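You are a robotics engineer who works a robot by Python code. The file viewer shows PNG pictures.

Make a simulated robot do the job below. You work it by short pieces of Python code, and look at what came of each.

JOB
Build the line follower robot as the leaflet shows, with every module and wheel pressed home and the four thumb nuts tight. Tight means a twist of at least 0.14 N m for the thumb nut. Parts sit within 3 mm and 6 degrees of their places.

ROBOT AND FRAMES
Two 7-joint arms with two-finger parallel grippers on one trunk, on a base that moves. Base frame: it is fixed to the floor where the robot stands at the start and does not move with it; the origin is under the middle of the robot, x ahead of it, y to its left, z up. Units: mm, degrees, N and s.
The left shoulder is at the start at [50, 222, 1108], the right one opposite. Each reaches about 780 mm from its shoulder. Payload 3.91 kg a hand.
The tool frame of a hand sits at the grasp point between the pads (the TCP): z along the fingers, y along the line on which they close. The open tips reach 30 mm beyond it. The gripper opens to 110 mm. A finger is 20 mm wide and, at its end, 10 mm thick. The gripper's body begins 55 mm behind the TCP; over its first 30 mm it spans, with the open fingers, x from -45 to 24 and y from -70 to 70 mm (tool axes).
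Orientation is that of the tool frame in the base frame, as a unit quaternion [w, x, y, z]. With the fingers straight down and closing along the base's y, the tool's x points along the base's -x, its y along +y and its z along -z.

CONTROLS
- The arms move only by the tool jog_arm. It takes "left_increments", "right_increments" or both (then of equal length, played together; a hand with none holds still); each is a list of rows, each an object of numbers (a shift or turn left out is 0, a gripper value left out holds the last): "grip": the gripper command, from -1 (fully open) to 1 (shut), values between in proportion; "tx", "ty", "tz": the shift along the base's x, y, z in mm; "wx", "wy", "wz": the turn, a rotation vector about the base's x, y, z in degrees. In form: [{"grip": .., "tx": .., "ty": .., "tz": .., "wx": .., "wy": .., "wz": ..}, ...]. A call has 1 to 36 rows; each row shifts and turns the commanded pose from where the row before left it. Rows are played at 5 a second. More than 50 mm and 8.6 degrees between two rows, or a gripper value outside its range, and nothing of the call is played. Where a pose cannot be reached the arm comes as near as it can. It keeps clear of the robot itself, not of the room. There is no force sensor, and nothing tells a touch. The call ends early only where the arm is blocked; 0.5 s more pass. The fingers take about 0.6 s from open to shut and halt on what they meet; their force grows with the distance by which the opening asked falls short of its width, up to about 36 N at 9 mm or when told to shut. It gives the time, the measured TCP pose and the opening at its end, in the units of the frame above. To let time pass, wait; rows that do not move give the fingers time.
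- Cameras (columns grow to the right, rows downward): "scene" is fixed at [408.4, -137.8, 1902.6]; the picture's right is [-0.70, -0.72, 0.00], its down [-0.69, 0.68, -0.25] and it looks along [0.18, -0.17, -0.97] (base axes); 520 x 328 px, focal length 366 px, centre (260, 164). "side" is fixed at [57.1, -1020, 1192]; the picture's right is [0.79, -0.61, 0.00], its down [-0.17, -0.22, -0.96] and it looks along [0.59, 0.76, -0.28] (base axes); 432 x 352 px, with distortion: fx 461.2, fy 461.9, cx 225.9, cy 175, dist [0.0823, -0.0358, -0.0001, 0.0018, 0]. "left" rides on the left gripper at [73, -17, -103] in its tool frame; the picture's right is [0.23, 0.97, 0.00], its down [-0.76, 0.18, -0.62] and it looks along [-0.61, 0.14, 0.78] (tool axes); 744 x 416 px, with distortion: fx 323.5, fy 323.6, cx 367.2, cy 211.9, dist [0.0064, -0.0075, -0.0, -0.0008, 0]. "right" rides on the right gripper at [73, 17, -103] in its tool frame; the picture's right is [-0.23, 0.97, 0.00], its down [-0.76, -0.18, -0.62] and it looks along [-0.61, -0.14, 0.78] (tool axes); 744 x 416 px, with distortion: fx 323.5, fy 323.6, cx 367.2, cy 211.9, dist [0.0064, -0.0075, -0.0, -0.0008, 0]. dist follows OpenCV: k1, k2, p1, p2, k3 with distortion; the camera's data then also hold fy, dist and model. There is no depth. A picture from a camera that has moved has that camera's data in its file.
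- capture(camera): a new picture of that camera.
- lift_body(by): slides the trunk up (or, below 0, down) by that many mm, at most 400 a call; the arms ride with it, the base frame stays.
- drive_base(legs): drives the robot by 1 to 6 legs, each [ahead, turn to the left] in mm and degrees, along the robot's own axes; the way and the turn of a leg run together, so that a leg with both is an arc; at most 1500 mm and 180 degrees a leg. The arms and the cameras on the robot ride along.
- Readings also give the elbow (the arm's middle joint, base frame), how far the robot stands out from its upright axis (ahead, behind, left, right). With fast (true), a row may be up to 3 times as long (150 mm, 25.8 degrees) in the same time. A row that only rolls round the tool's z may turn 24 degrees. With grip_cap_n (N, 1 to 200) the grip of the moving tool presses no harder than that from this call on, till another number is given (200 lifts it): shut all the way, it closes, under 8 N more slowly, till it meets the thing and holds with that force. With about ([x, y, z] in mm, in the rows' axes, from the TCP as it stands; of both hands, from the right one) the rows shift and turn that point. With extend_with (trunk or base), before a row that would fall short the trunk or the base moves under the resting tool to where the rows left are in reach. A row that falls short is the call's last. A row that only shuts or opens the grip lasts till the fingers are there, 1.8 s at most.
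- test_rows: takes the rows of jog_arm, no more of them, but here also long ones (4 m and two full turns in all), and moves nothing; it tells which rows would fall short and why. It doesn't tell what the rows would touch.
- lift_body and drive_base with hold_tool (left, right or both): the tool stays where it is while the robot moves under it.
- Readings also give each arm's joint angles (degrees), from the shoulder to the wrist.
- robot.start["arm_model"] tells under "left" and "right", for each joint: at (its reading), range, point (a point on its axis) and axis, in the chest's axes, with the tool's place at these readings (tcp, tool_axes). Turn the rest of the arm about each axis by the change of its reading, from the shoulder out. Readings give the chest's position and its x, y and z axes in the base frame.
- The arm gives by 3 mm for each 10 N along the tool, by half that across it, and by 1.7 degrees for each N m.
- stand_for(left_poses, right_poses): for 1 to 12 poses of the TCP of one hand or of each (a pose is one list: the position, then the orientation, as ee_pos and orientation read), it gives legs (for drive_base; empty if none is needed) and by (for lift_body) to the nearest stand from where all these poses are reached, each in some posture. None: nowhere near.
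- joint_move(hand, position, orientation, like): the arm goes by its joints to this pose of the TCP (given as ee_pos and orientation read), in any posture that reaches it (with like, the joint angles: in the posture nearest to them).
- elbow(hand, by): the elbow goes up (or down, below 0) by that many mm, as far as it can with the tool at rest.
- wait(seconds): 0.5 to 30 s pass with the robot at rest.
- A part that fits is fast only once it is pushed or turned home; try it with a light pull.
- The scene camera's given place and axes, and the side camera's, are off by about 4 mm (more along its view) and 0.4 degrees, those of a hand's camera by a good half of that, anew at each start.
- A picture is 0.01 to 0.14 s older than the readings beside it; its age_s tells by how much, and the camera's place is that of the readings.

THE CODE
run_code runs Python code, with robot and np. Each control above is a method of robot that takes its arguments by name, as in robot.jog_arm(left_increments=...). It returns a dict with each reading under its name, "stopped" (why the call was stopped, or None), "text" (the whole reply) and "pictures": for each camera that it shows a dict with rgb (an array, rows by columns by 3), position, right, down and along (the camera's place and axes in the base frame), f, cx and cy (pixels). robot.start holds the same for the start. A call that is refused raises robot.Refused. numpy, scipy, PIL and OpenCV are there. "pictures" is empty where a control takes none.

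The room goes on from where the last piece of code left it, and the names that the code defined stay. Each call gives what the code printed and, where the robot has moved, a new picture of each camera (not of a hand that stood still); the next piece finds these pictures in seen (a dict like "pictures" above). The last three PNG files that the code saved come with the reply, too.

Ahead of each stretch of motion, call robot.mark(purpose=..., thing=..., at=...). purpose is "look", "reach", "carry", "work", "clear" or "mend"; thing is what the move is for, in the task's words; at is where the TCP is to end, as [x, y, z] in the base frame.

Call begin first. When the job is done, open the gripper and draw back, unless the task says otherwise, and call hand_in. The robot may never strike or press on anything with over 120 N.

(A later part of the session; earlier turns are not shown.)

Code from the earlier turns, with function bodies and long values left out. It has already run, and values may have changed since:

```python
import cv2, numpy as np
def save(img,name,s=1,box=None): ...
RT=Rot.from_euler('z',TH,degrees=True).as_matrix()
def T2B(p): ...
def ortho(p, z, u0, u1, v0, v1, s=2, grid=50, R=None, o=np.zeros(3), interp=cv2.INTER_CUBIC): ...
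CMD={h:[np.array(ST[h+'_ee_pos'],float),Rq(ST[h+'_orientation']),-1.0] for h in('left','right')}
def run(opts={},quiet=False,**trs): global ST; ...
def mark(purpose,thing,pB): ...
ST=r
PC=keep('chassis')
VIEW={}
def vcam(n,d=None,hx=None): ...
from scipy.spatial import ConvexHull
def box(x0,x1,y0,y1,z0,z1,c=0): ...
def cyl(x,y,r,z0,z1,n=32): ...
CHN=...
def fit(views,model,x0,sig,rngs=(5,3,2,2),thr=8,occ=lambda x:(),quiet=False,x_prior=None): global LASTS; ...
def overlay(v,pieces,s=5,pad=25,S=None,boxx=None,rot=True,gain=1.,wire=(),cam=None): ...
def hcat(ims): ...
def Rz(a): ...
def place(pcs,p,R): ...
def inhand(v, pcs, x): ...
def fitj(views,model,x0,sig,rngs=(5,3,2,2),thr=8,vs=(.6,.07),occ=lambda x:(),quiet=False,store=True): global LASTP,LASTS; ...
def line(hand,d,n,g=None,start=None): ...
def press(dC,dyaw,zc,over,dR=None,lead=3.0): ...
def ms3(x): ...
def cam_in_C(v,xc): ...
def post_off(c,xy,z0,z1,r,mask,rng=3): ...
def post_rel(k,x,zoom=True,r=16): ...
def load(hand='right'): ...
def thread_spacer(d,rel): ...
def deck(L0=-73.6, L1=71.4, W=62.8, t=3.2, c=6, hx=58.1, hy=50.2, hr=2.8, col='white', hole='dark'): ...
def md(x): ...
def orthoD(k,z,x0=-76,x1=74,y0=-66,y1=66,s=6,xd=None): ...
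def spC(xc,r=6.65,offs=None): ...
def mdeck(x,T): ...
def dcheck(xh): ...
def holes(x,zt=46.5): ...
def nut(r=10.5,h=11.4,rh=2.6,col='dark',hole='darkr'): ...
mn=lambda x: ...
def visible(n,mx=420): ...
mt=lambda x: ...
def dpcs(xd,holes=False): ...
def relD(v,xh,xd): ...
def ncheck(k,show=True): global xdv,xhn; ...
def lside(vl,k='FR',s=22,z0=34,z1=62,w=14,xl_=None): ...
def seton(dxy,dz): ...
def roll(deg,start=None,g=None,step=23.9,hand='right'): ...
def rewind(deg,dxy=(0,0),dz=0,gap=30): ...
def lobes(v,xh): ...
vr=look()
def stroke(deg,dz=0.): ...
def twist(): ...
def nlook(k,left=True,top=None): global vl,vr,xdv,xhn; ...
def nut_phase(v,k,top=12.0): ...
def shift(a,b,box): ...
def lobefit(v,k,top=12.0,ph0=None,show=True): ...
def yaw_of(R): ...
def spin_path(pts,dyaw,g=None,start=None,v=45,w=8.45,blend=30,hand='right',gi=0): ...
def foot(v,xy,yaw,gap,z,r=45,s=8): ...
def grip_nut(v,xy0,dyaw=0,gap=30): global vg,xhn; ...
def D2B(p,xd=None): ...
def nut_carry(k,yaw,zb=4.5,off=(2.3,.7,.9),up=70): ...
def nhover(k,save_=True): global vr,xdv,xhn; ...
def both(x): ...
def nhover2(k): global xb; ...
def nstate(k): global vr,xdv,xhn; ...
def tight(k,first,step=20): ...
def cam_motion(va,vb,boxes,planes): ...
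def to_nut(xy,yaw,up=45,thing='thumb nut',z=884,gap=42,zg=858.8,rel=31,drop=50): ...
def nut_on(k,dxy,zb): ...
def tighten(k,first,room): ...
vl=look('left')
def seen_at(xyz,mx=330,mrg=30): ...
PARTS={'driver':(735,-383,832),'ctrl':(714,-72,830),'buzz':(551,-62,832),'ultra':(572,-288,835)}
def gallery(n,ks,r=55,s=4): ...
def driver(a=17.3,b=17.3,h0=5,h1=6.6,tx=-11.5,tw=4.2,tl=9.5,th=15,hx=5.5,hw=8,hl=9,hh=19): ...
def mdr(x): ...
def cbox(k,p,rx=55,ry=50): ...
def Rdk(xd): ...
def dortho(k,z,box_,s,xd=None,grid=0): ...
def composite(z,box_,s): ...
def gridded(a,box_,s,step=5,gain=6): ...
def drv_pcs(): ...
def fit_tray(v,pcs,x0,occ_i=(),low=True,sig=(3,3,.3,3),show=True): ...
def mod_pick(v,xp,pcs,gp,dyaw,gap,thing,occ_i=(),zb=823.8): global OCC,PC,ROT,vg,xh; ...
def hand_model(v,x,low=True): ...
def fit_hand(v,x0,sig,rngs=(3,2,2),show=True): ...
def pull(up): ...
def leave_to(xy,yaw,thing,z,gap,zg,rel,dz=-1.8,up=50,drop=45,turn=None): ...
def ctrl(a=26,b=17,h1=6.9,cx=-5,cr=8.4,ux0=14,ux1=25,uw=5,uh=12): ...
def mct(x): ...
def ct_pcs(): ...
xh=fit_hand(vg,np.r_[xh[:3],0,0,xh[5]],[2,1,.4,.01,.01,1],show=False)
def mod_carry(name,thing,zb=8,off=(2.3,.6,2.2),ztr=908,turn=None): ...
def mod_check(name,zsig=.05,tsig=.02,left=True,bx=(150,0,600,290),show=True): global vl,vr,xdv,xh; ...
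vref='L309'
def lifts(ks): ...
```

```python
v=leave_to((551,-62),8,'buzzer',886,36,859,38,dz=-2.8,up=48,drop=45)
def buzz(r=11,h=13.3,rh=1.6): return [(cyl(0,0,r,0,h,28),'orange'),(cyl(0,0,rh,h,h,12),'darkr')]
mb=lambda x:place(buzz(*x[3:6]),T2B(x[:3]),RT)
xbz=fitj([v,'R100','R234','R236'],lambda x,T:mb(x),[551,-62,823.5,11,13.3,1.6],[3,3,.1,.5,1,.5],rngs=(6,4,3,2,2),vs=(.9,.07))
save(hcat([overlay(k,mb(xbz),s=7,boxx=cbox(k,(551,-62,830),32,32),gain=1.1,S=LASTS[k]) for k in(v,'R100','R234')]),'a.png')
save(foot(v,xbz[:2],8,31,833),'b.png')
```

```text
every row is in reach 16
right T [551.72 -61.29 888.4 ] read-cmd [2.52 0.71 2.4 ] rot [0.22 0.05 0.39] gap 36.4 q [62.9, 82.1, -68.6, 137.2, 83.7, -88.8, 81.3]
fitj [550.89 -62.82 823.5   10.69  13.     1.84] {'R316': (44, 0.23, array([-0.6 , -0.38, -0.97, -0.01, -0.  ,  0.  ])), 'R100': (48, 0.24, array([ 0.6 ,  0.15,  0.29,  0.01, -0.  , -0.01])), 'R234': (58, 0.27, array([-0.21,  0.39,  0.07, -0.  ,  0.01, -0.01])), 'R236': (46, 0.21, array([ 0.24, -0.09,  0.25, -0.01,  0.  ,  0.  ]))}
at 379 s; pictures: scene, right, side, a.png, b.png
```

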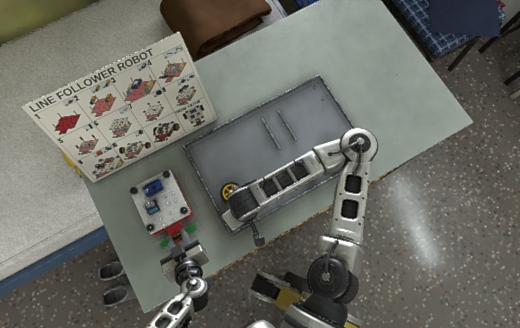

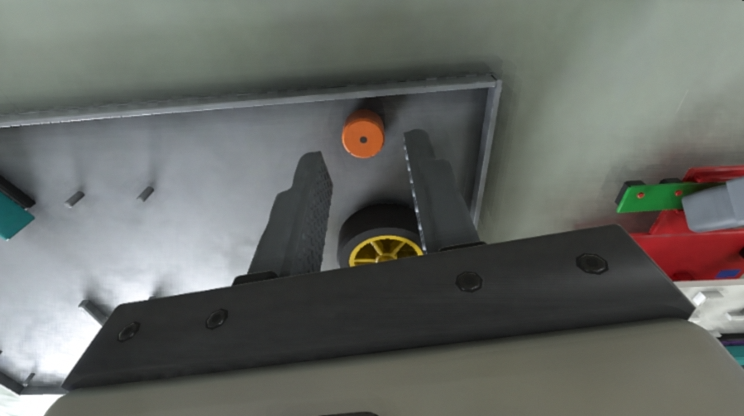

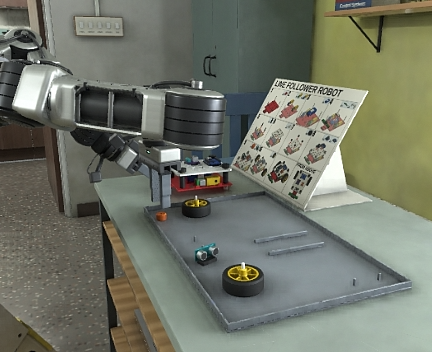

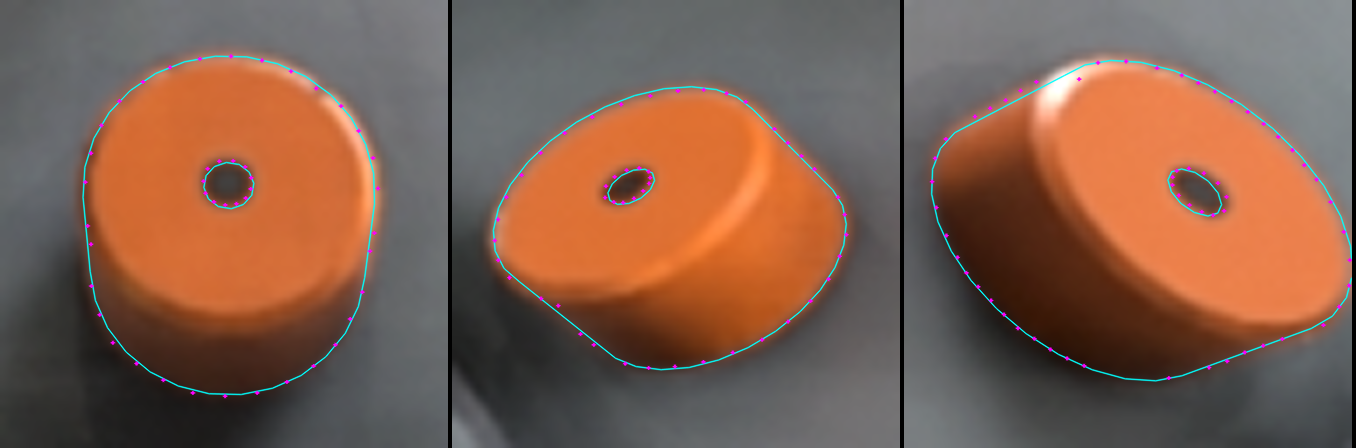

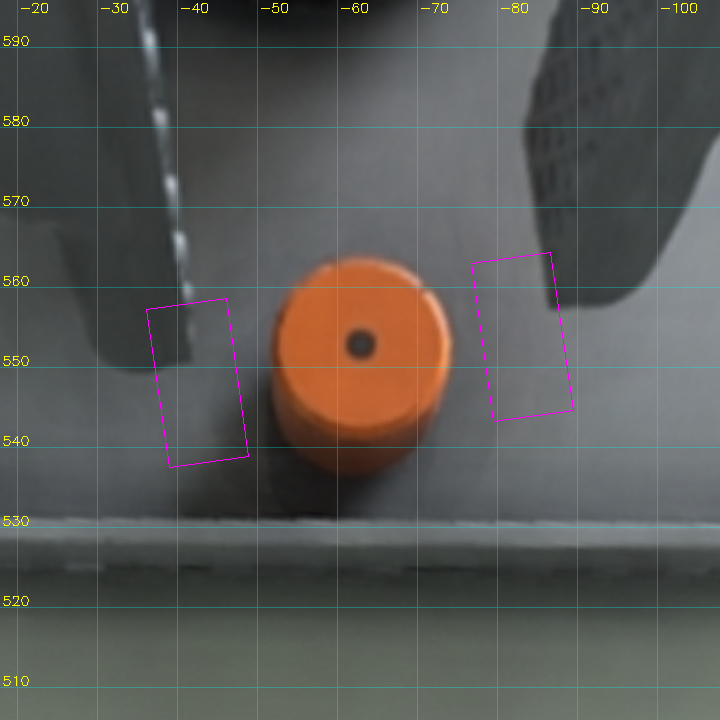

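```python
def bz_pcs():
    r,h=10.95,13.2
    body=np.vstack([cyl(0,0,r,0.6,h-.9,28),cyl(0,0,r-.7,0,h,28)])
    return [(body,'orange'),(cyl(0,0,1.85,h,h,12),'darkr')]
def hand_model(v,x,low=None):
    P=inhand(v,PC,x)
    if LOW: z=P[0][0][:,2].min()+1.5;P[0]=(P[0][0],P[0][1],lambda X:X[2]<z)
    return P
LOW=False
xp=fit_tray(v,bz_pcs(),[550.9,-62.8,823.5,8.],low=False,sig=(3,3,.02,.001),show=False)
mod_pick(v,xp,bz_pcs(),(0,0,5.4),0,31,'buzzer',zb=823.5)
xh[3:]=0
assert 20<ST['right_finger_gap']<23
PY=4
mod_carry('buzz','buzzer',ztr=906)
def fit_hand(v,x0,sig,rngs=(3,2,2),show=True):
    sig=list(sig)
    if PC[0][1]=='orange': sig[5]=.001
    x=fit([v],lambda x:hand_model(v,x),x0,sig,rngs=rngs,occ=lambda x:[inhand(v,PC,x)[i][0] for i in OCC])
    if show: save(overlay(v,inhand(v,PC,x),s=6,pad=25,S=LASTS[v],gain=1.3),'a.png')
    return x
o,zb,e=mod_check('buzz')
```

```text
fit [550.95 -62.8  823.5    8.  ] {'R316': (46, 0.2)}
right T [550.39 -63.71 859.8 ] read-cmd [ 2.2  -0.47  1.49] rot [0.07 0.25 0.34] gap 20.1 q [58.9, 81.9, -71.4, 136.5, 78.4, -84.6, 81.7]
fit [-1.31 -0.08 35.82  0.01  0.    0.01] {'R317': (34, 0.27)}
tcp [550.65 -62.95 859.33]
every row is in reach 9 yaw 2.0999999999999894
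right T [696.29 102.87 924.3 ] read-cmd [3.59 1.32 3.28] rot [ 0.02 -0.11  0.2 ] gap 20.1 q [77.5, 43.4, -70.1, 87.2, 80.1, -100.5, 74.3]
fit [-1.27 -0.01 35.81 -0.    0.    0.  ] {'R318': (38, 0.35)}
fit [706.49 132.11 879.95  -1.79   0.01   0.07] {'R318': (130, 0.07)}
part-seat [1.29 0.3 ] bottom 8.13 angles [-0.    0.14  0.11] tcp-cmd [3.86 1.07 2.87]
at 383 s; pictures: scene, right, side, a.png, b.png
```

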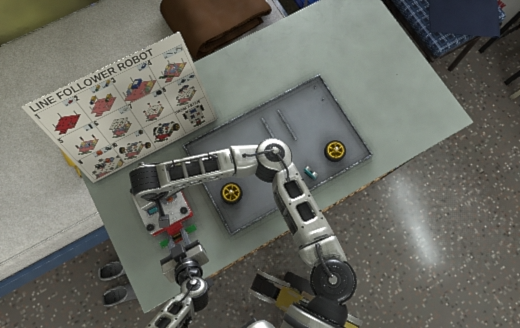

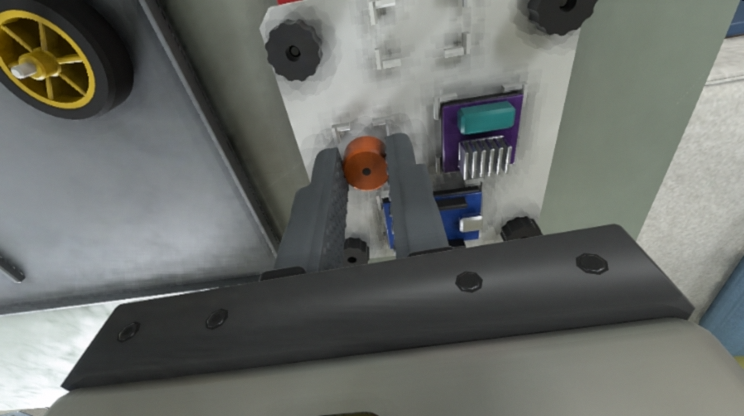

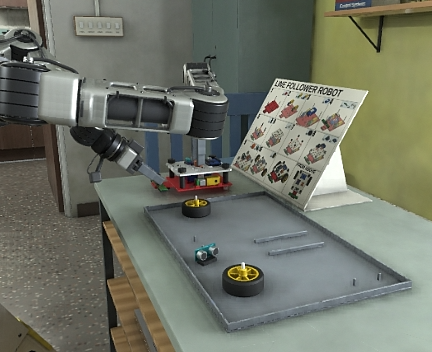

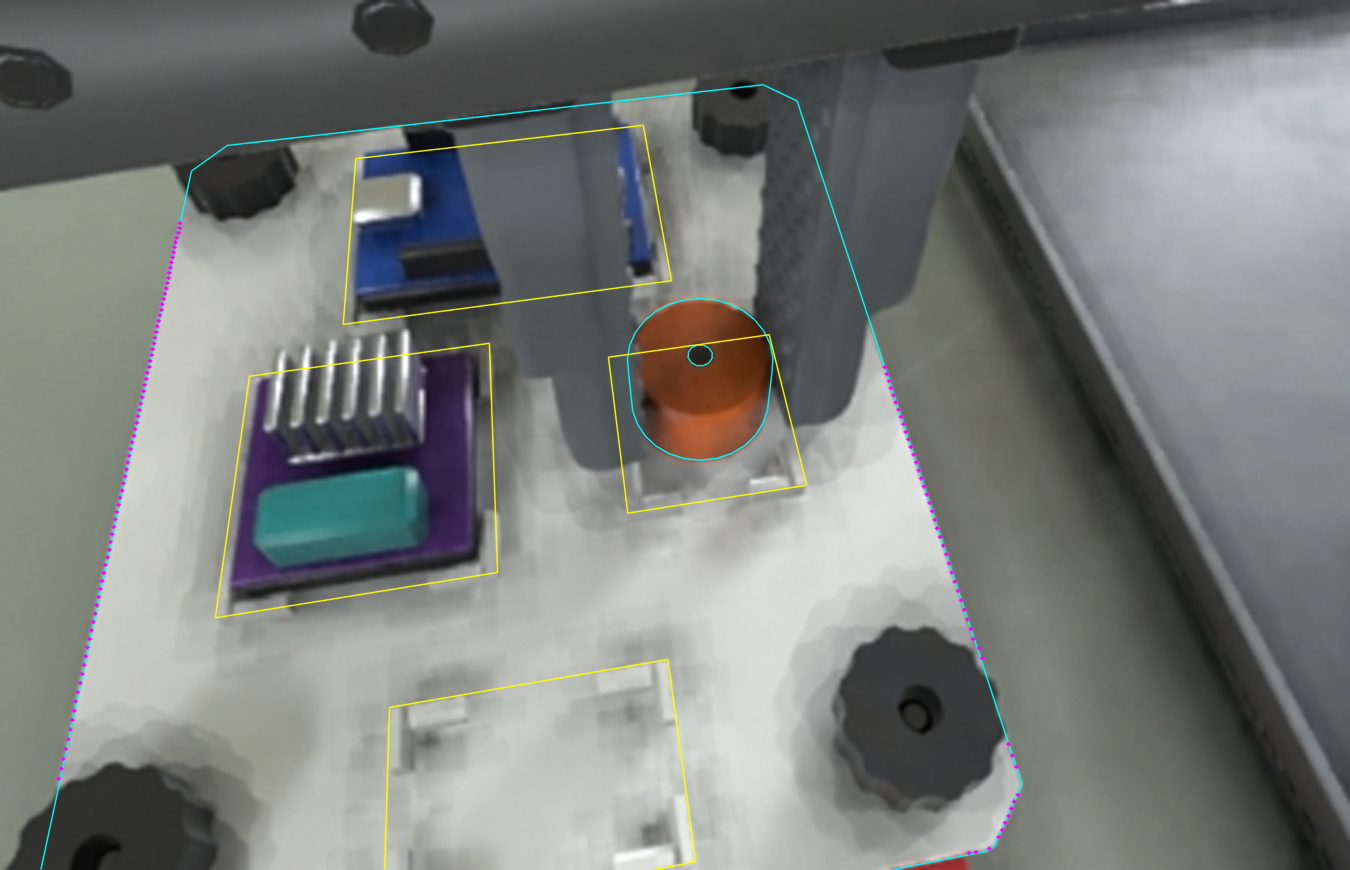

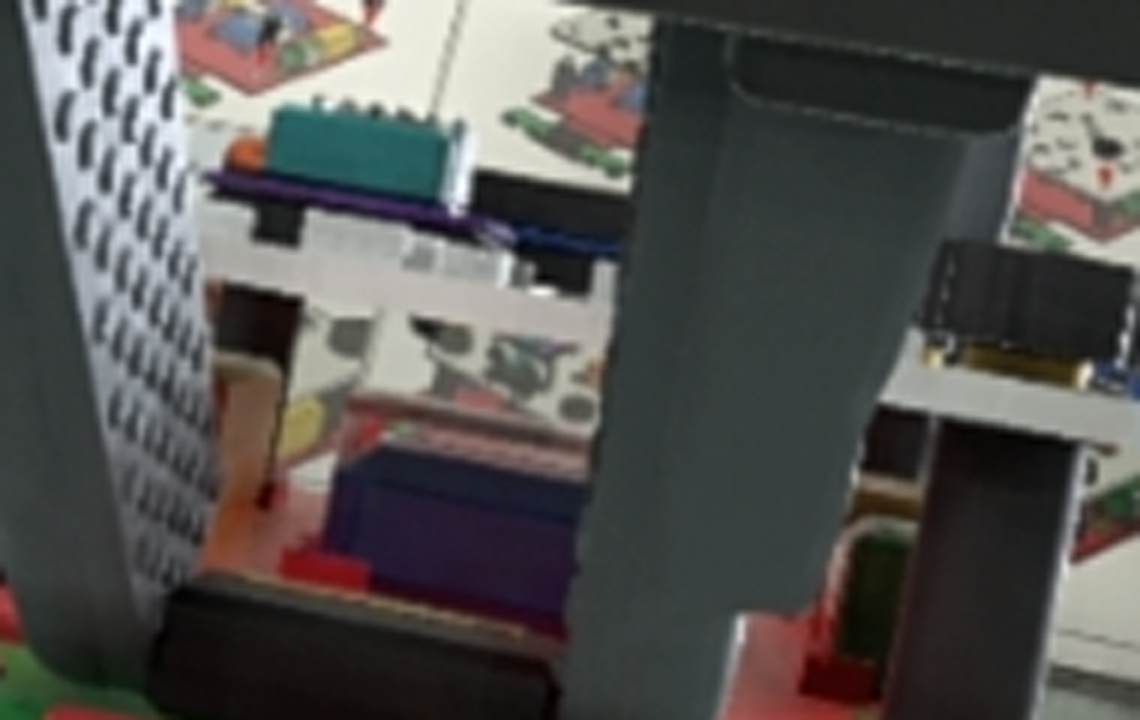

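```python
mark('work','buzzer',CMD['right'][0]-[0,0,8])
press((-1.15,-0.3),0,7.6,8.3)
o,zb,e=mod_check('buzz',zsig=.2,tsig=.05)
```

```text
right T [694.98 103.15 915.3 ] read-cmd [ 3.44  1.85 10.18] rot [ 0.39 -0.29  0.09] gap 20.1 q [76.3, 43.7, -70.2, 87.8, 79.3, -99.4, 74.4]
fit [-0.63  0.17 34.64 -0.    0.    0.  ] {'R320': (37, 0.2)}
fit [706.05 132.82 879.75  -1.82   0.02   0.09] {'R320': (143, 0.06)}
part-seat [-0.04 -0.09] bottom 0.79 angles [-0.3   0.44  0.04] tcp-cmd [ 3.7   1.34 10.06]
at 384 s; pictures: scene, right, side, a.png, b.png
```

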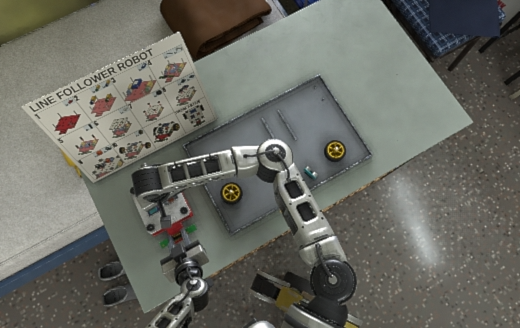

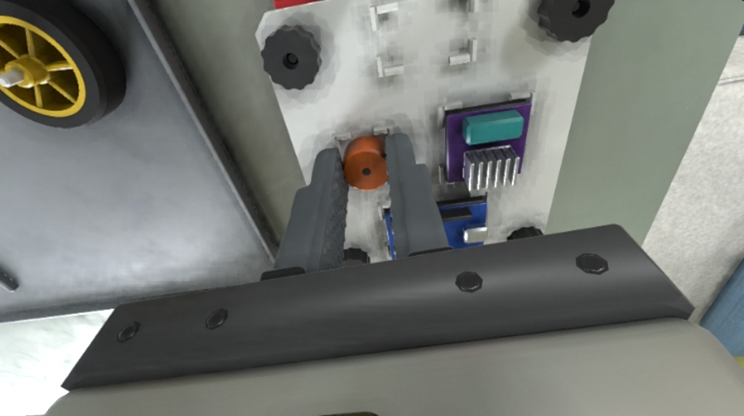

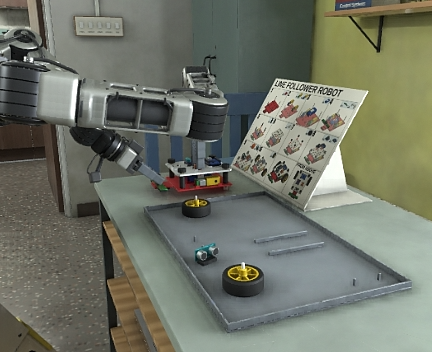

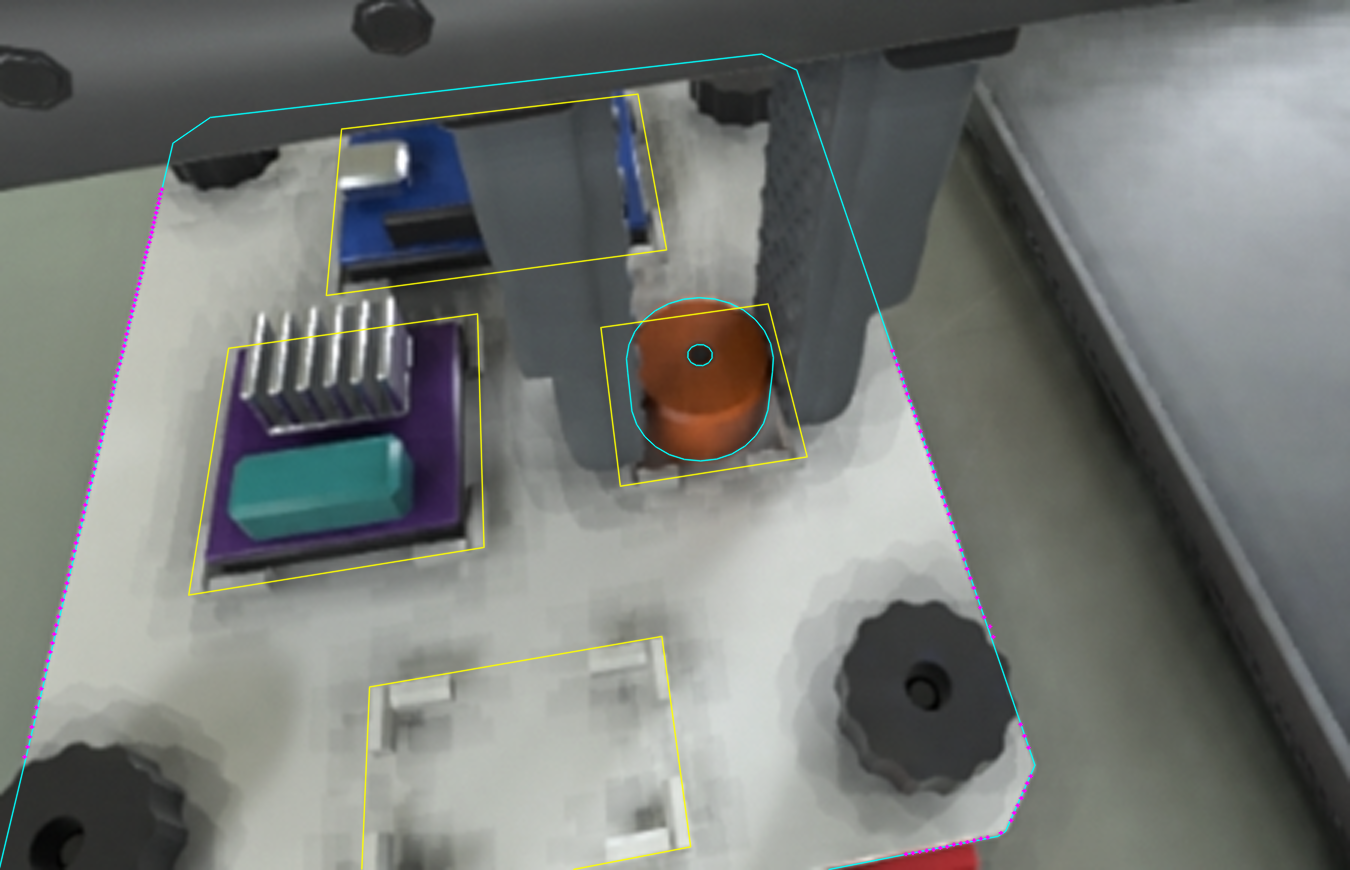

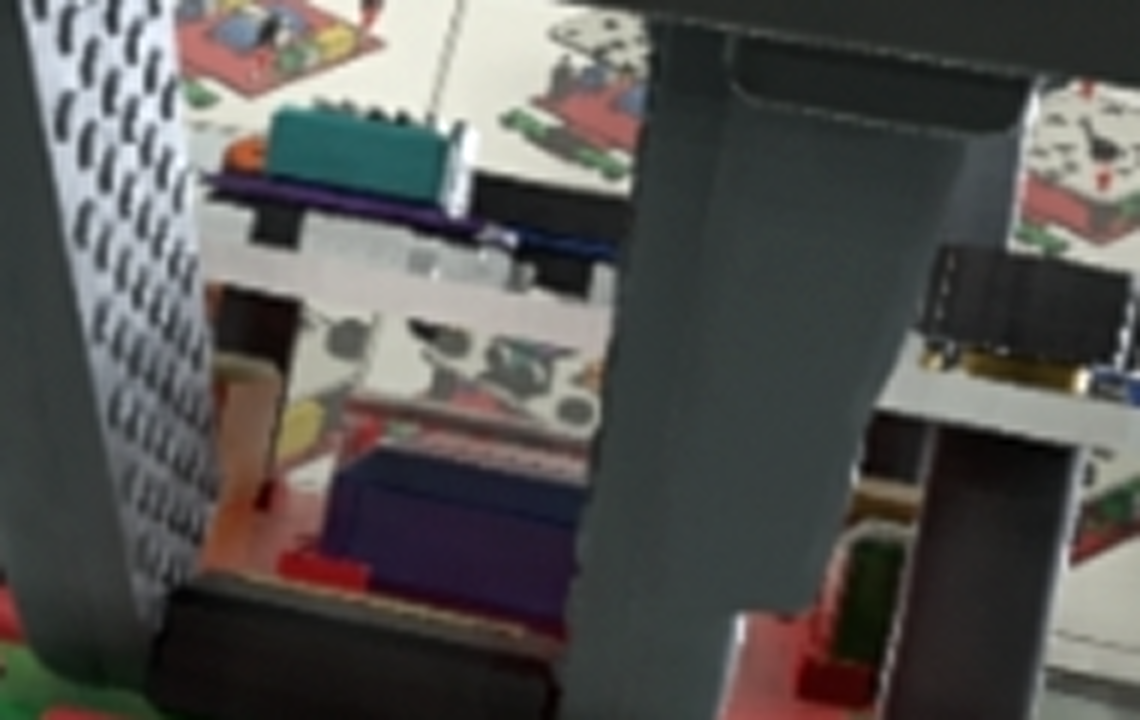

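```python
run(right=line('right',(0,0,9.8),3))
o,zb,e=mod_check('buzz',show=False)
vref='L319';lifts(['L321',vl])
print(seen_at(PARTS['ultra'],mx=420,mrg=5))
ims=[]
for k in('R174','R175','R1','RC','R167','R166'):
    try: ims.append(overlay(k,[],s=4,boxx=cbox(k,PARTS['ultra'],60,55),gain=1.4))
    except Exception as ex: print(k,ex)
save(np.vstack([hcat(ims[:3]),hcat(ims[3:])]),'a.png')
```

```text
right T [694.07 101.87 914.6 ] read-cmd [ 2.53  0.58 -0.32] rot [-0.11 -0.02  0.2 ] gap 20.1 q [76.5, 43.5, -70.1, 87.7, 79.5, -99.9, 74.4]
fit [-0.62  0.17 34.63 -0.    0.    0.  ] {'R322': (37, 0.14)}
fit [705.42 131.5  879.23  -1.79   0.01   0.04] {'R322': (143, 0.06)}
part-seat [-0.09  0.16] bottom 1.22 angles [0.09 0.08 0.13] tcp-cmd [3.23 0.52 0.17]
L321 battery [ 0.25 -0.33] leaflet [ 0.57 -0.44] driver [ 0.18 -0.43] RLspacer [ 0.15 -0.12]
L323 battery [-0.01  0.14] leaflet [0.28 0.16] driver [0.2  0.23] RLspacer [0.01 0.14]
[('R174', 171, 361, 33), ('R175', 148, 358, 51)]
at 386 s; pictures: scene, side, b.png, a.png
```

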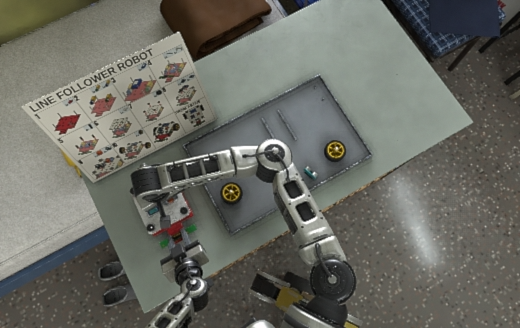

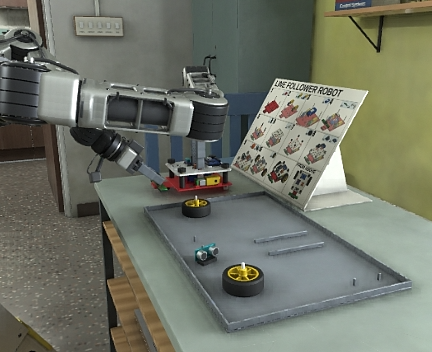

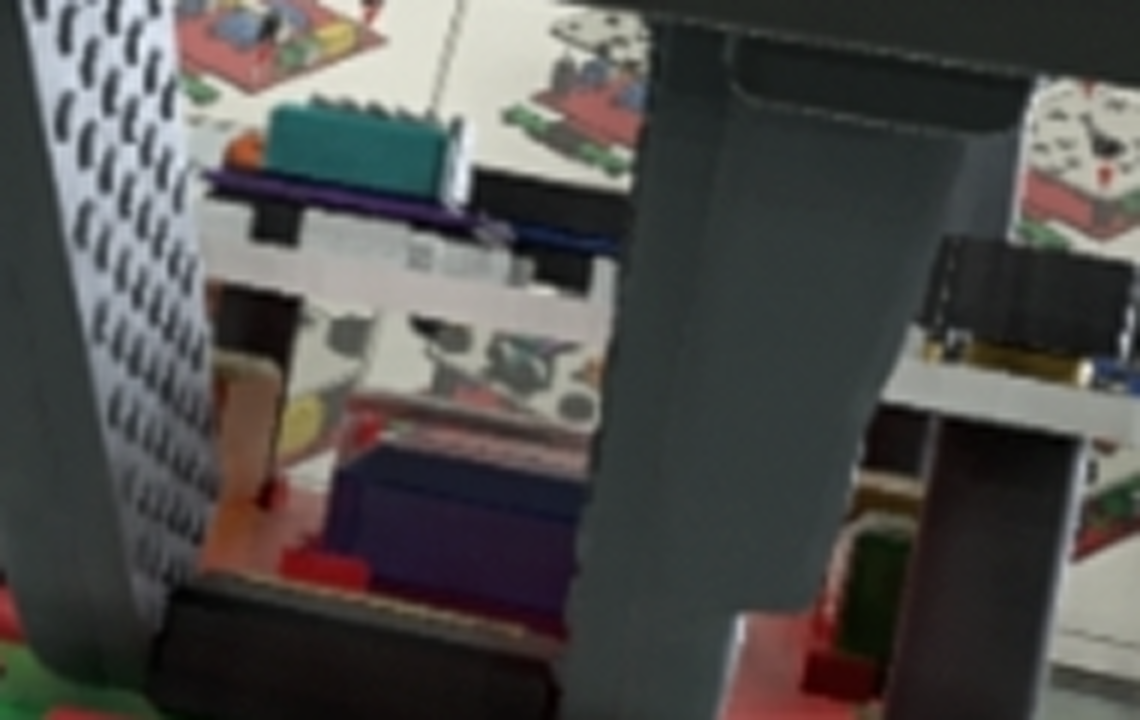

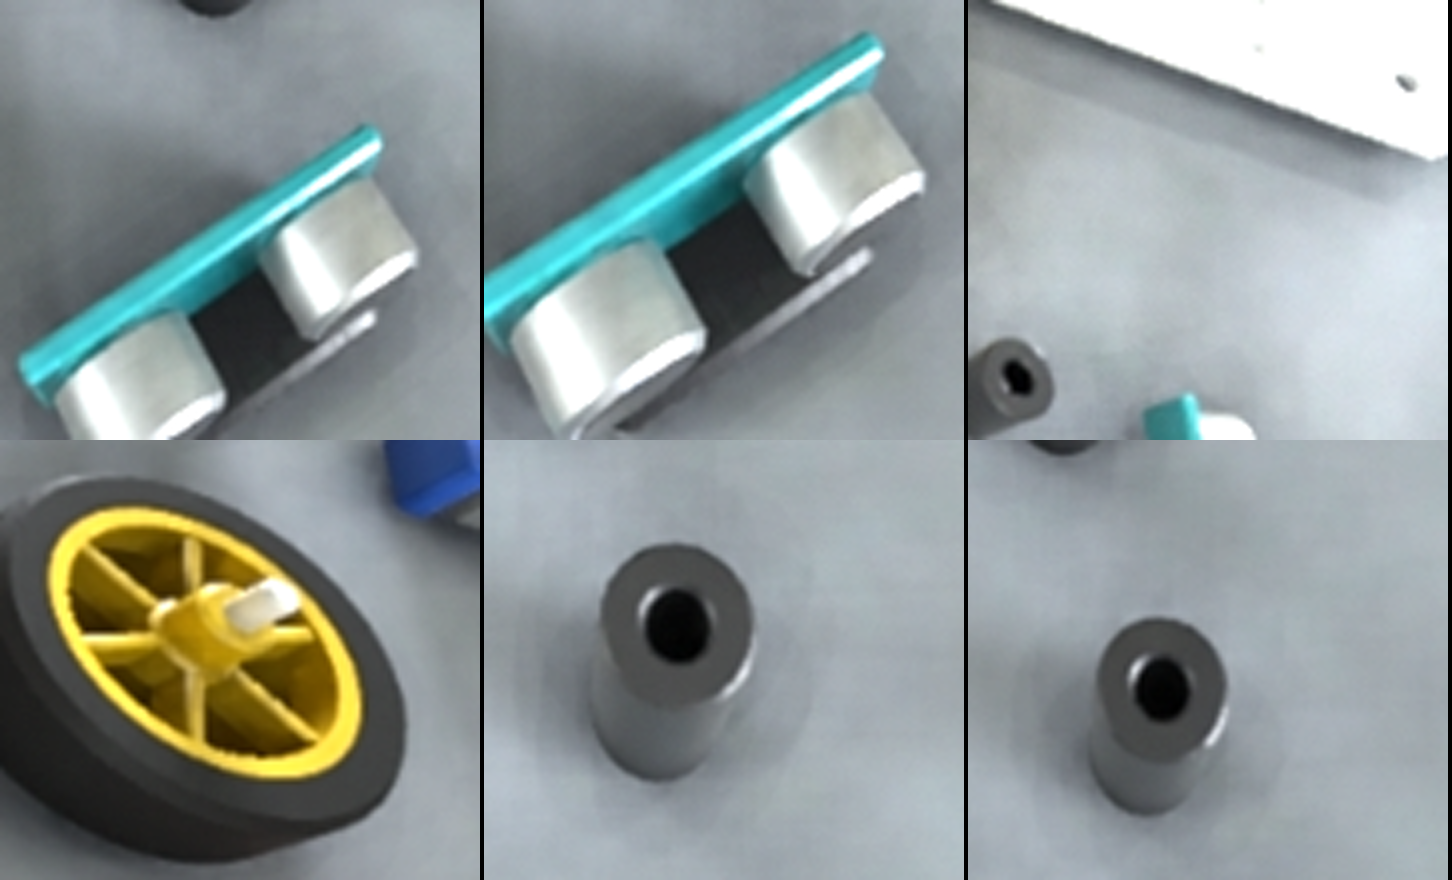

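```python
for nm,bx in dict(driver=(440,95,535,195),FRnut=(255,25,330,95),FLnut=(530,0,615,45),buzzer=(345,140,385,190),br=(365,0,480,85),ctrl=(445,200,492,245)).items():
    print(nm,shift('R320','R322',bx),'| ctrl test',end=' ');print()
for nm,bx in dict(nut=(255,25,330,95),nut2=(540,180,600,230),ctrl=(330,110,390,190),driver=(455,140,515,210)).items(): print(nm,shift('R310','R314',bx))
for nm,bx in dict(nut=(115,45,190,115),nut2=(370,0,440,50),driver=(330,110,390,150)).items(): print(nm,shift('R302','R304',bx))
```

```text
driver [ 0.03 -0.12] | ctrl test 
FRnut [ 0.26 -0.39] | ctrl test 
FLnut [-0.38 -0.22] | ctrl test 
buzzer [0.09 0.01] | ctrl test 
br [-0.01 -0.17] | ctrl test 
ctrl [0.01 0.12] | ctrl test 
nut [ 0.08 -0.16]
nut2 [-0.12 -0.07]
ctrl [-0.06 -0.  ]
driver [-0.04 -0.09]
nut [ 0.19 -0.23]
nut2 [ 0.03 -0.02]
driver [0.1  0.03]
at 386 s; pictures: none, as the robot has not moved
```

```python
save(hcat([ortho(vcam(k),z,535,610,-325,-250,s=6,grid=10) for k,z in(('R174',850),('R175',850))]),'b.png')
v=leave_to((571,-284),110,'ultrasonic sensor',903,62,868,29,dz=-2.6,up=55,drop=35)
save(overlay(v,[],s=6,boxx=(280,50,460,230),gain=1.2),'a.png')
```

```text
every row is in reach 19
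right T [ 571.88 -283.14  905.2 ] read-cmd [2.68 0.86 2.2 ] rot [-0.11 -0.2   0.29] gap 62.2 q [74.2, 126.8, -84.2, 128.3, 93.0, -78.6, -73.3]
at 390 s; pictures: scene, right, side, b.png, a.png
```

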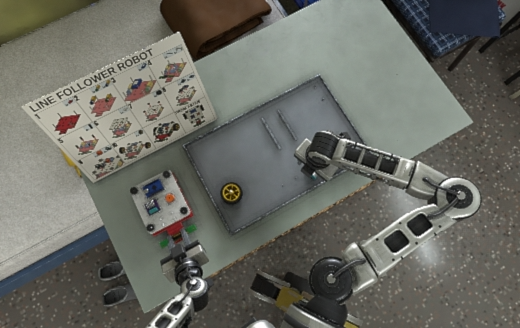

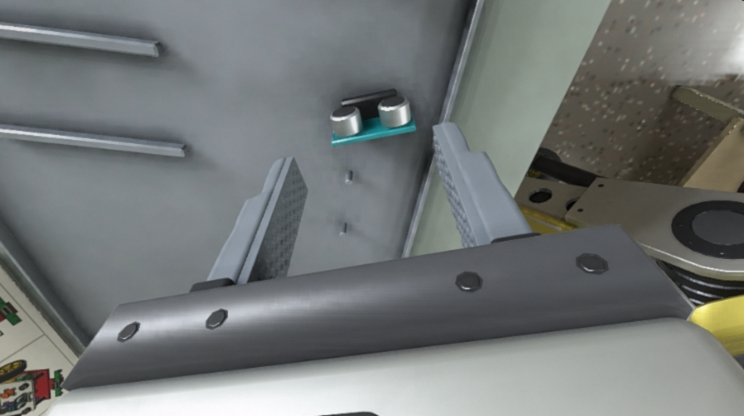

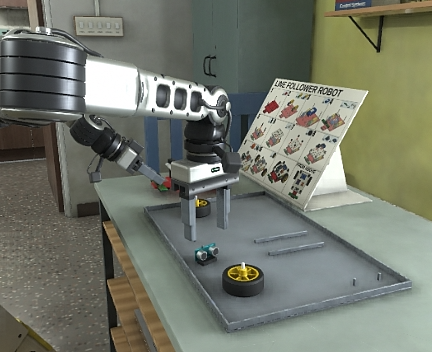

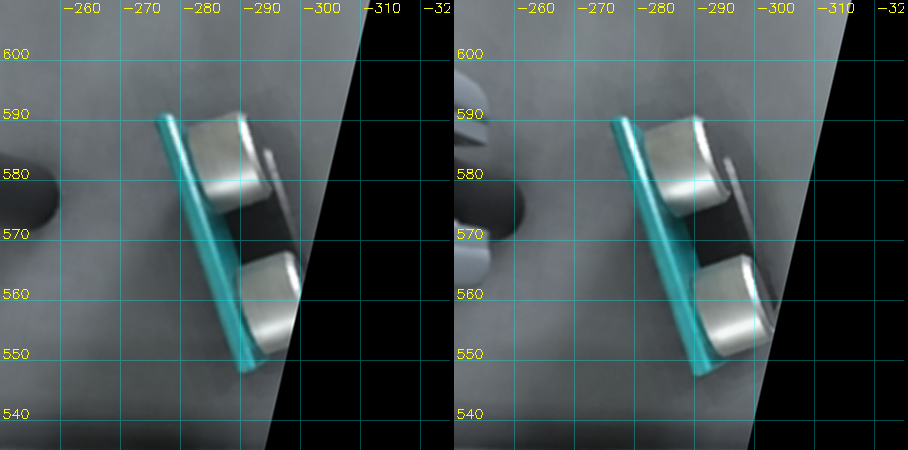

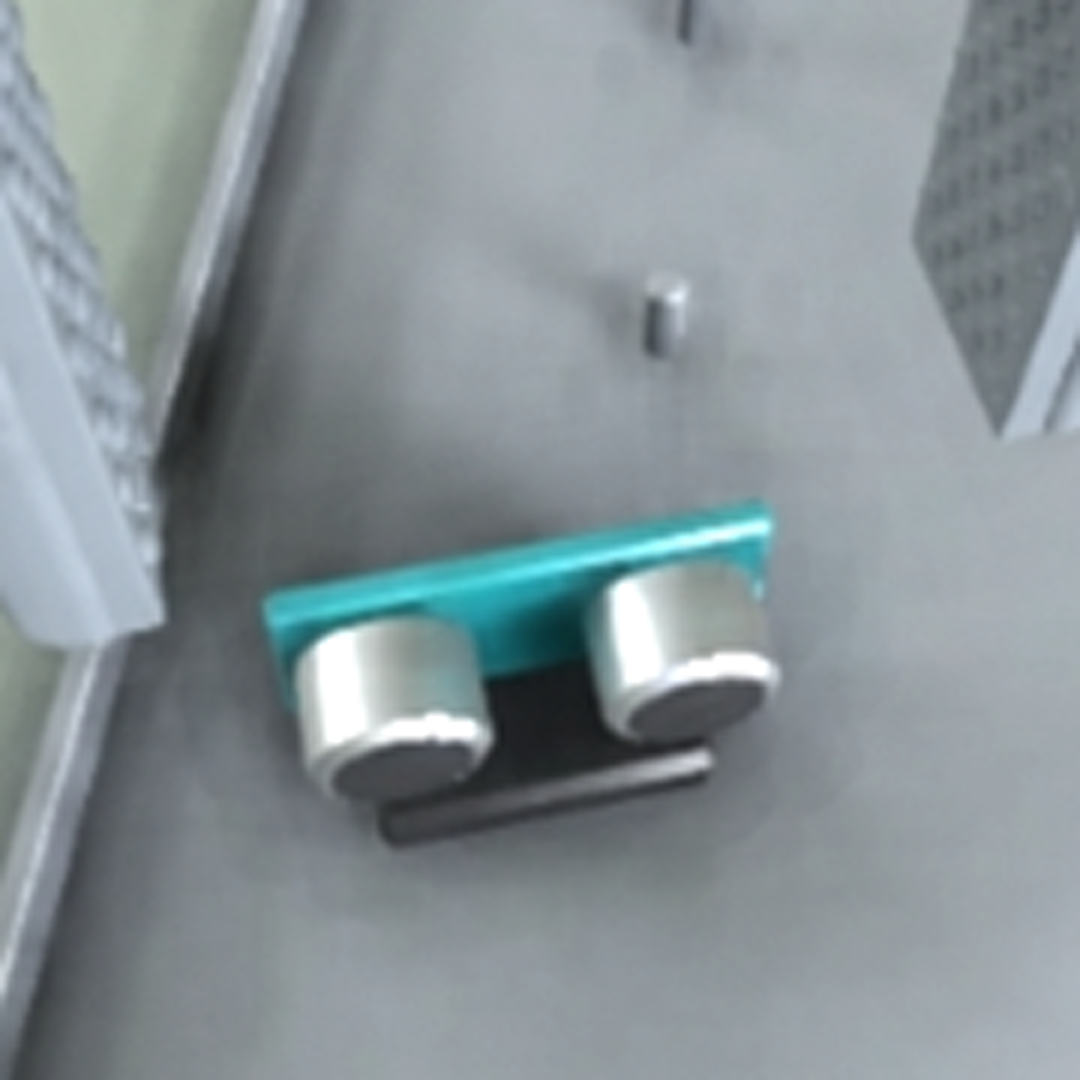

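```python
def xcyl(x0,x1,y,z,r,n=24,c=.6):
    t=np.linspace(0,2*np.pi,n,endpoint=False)
    return np.vstack([np.c_[np.full(n,x),y+rr*np.cos(t),z+rr*np.sin(t)] for x,rr in((x0,r-c),(x0+c,r),(x1,r))])
CHN['unteal']=lambda r,g,b:r
def ultra(bx0=3.5,bx1=6.3,bl=22.5,bz1=28,ey=12.5,ez=17,er=8.2,ex=-6.5,hb=6,a=9,b=16):
    return [(box(-a,a,-b,b,0,hb,.8),'dark'),(box(bx0,bx1,-bl,bl,hb,bz1,.4),'teal'),(xcyl(ex,bx0,ey,ez,er),'unteal'),(xcyl(ex,bx0,-ey,ez,er),'unteal'),(xcyl(ex,ex,ey,ez,er-1.8,c=0),'dark'),(xcyl(ex,ex,-ey,ez,er-1.8,c=0),'dark')]
def mul(x): return place(ultra(*x[4:15]),T2B(x[:3]),RT@Rz(x[3]))
vsU=[v,'R174','R175']
x0=np.array([568.5,-289,823.5,108,3.5,6.3,22.5,28,12.5,17,8.2,-6.5,6,9,16])
save(hcat([overlay(k,mul(x0),s=5,boxx=cbox(k,(569,-288,838),55,50),gain=1.2) for k in vsU]),'a.png')
save(hcat([overlay(k,mul(x0),s=6,boxx=cbox(k,(569,-288,838),45,40),gain=1.2) for k in ('R277','R316','sd')]),'b.png')
```

```text
at 390 s; pictures: a.png, b.png
```

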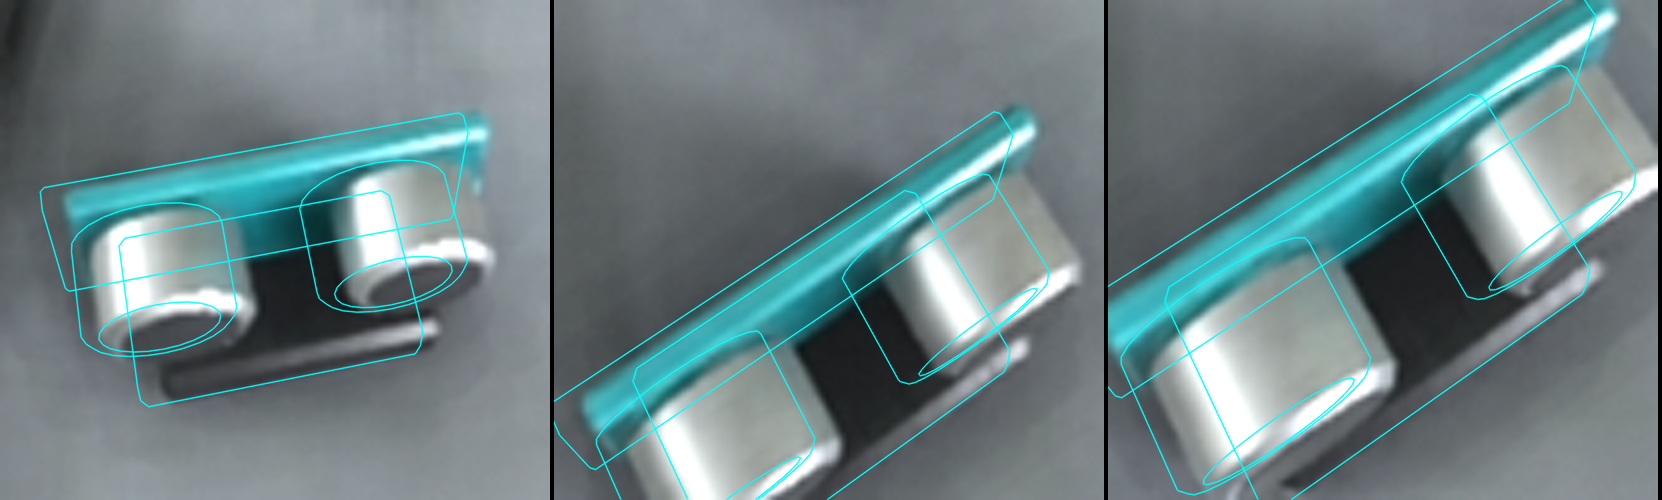

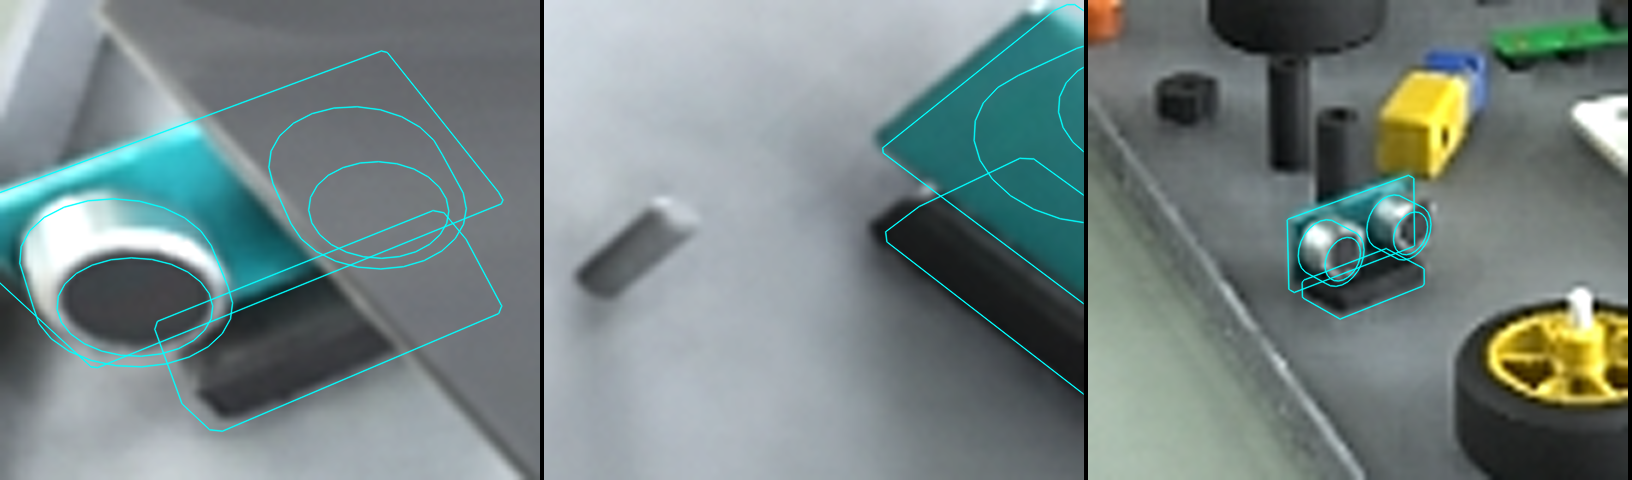

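```python
def with_occ(pcs,C,mrg=.6):
    """adds to each piece a filter that drops points hidden from camera C by the other (solid) pieces"""
    cache={}
    def eq(j):
        if j not in cache:
            try: cache[j]=ConvexHull(pcs[j][0]).equations if np.linalg.svd(pcs[j][0]-pcs[j][0].mean(0))[1][-1]>1e-3 else None
            except Exception: cache[j]=None
        return cache[j]
    def mk(i):
        def f(X):
            if len(pcs[i])>2 and not pcs[i][2](X): return False
            d=C-X;d=d/np.linalg.norm(d)
            for j in range(len(pcs)):
                if j==i or eq(j) is None: continue
                E=eq(j);a=E[:,:3]@d;b=E[:,:3]@X+E[:,3]-mrg
                t0=max([2.]+list(-b[a<-1e-9]/a[a<-1e-9]));t1=min([1e9]+list(-b[a>1e-9]/a[a>1e-9]))
                if t1>t0 and not((np.abs(a)<=1e-9)&(b>0)).any(): return False
            return True
        return f
    return [(p[0],p[1],mk(i)) for i,p in enumerate(pcs)]
vsU=[v,'R174','R175','R277','R316']
x0=np.array([571.2,-288.3,823.5,107.5,3.5,6.3,22.5,28,13,17,8.2,-6.8,5.5,9,16])
xul=fitj(vsU,lambda x,T:{k:with_occ(mul(x),vcam(k)['position']) for k in vsU},x0,[3,3,.1,3,2,2,1,2,1,2,1,2,1,.05,.05],rngs=(5,4,3,2,2),vs=(.8,.07),thr=6)
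save(hcat([overlay(k,mul(xul),s=5,boxx=cbox(k,(571,-288,838),55,50),gain=1.2,S=LASTS[k]) for k in vsU[:3]]),'a.png')
save(hcat([overlay(k,mul(xul),s=6,boxx=cbox(k,(571,-288,838),45,40),gain=1.2,S=LASTS.get(k)) for k in ('R277','R316','sd')]),'b.png')
```

```text
fitj [ 570.08 -286.49  823.54  108.52    1.06    4.97   22.97   22.7    13.37   13.23    8.24   -9.01    6.24    9.     16.  ] {'R324': (139, 0.2, array([-0.43, -1.12, -0.23, -0.02,  0.01, -0.01])), 'R174': (118, 0.19, array([-0.64,  0.27,  0.26, -0.  ,  0.  , -0.  ])), 'R175': (138, 0.13, array([-0.17,  0.42, -0.77,  0.01, -0.  ,  0.01])), 'R277': (38, 0.17, array([ 0.6 , -0.53, -5.13, -0.02, -0.02, -0.  ])), 'R316': (45, 0.07, array([ 0.73,  0.66, -0.84,  0.03, -0.01,  0.02]))}
at 390 s; pictures: a.png, b.png
```

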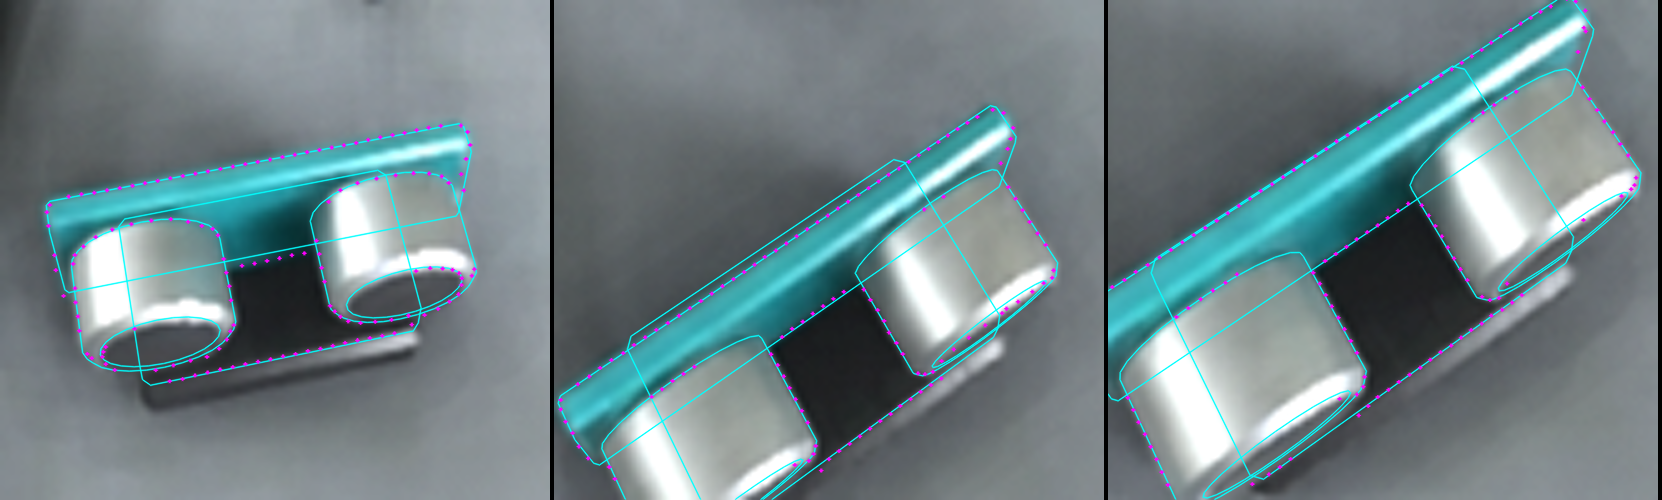

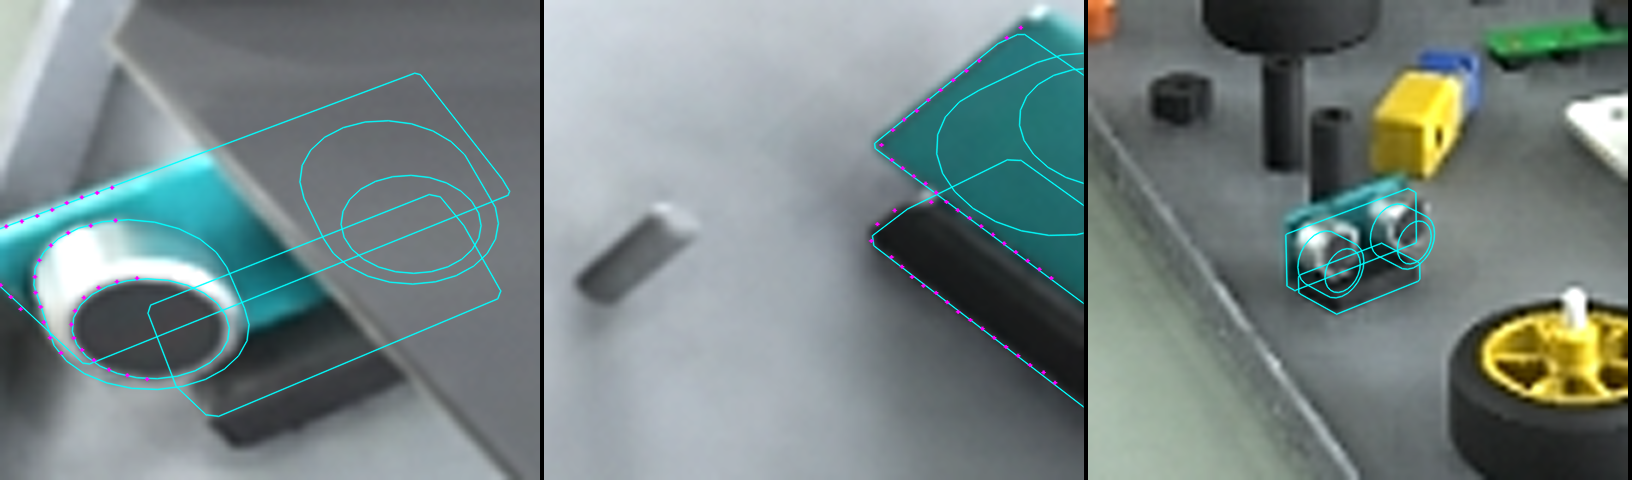

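```python
for k in vsU: VIEW[k]['d']=np.zeros(6)
def ultra(bx0=3.5,bx1=6.3,bl=22.5,bz1=28,ey=12.5,ez=17,er=8.2,ex=-6.5,hb=6,c=1.,a=9,b=16):
    return [(box(-a,a,-b,b,0,hb,.8),'dark'),(box(bx0,bx1,-bl,bl,hb,bz1,.4),'teal'),(xcyl(ex,bx0,ey,ez,er),'unteal'),(xcyl(ex,bx0,-ey,ez,er),'unteal'),(xcyl(ex,ex,ey,ez,er-1.8,c=0),'dark'),(xcyl(ex,ex,-ey,ez,er-1.8,c=0),'dark'),(box(-a+c,-a+c+3,-b+c,b-c,hb,hb),'darkr')]
def mul(x,k=None):
    P=place(ultra(*x[4:14]),T2B(x[:3]),RT@Rz(x[3]));z=x[2]+1.2;fr=RT@Rz(x[3])[:,0];o=T2B(x[:3])
    P[0]=(P[0][0],'dark' if k in('R316','R277') else None,lambda X:X[2]<z)
    P[6]=(P[6][0],None if k in('R316','R277') else 'darkr',lambda X:(X-o)@fr<-7.4)
    return P
x0=np.array([571.0,-288.3,823.5,108.5,3.0,6.,22.6,28.5,13,17.5,8.1,-7,5.3,1.])
xul=fitj(vsU,lambda x,T:{k:with_occ(mul(x,k),vcam(k)['position']) for k in vsU},x0,[3,3,.1,3,2,2,1,1,1,1,1,2,.3,.1],rngs=(4,3,2,2),vs=(.35,.05),thr=5,store=False)
save(hcat([overlay(k,mul(xul),s=5,boxx=cbox(k,(571,-288,838),55,50),gain=1.5,S=LASTS[k]) for k in vsU[:3]]),'a.png')
save(hcat([overlay(k,mul(xul),s=6,boxx=cbox(k,(571,-288,838),45,40),gain=1.2,S=LASTS.get(k)) for k in ('R277','R316','sd')]),'b.png')
```

```text
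fitj [ 570.51 -288.34  823.54  108.63    2.67    5.79   22.46   27.04   13.06   17.28    8.03   -7.8     6.85    1.01] {'R324': (161, 0.19, array([-0.37, -0.12, -0.18, -0.  ,  0.01, -0.01])), 'R174': (118, 0.19, array([-0.4 ,  0.04,  0.22, -0.02,  0.  ,  0.  ])), 'R175': (143, 0.19, array([ 0.11,  0.21, -0.04, -0.01, -0.01,  0.  ])), 'R277': (37, 0.22, array([ 0.58, -0.18, -1.47, -0.04, -0.03, -0.03])), 'R316': (45, 0.06, array([ 0.14,  0.06, -0.02,  0.  , -0.  ,  0.01]))}
at 390 s; pictures: a.png, b.png
```

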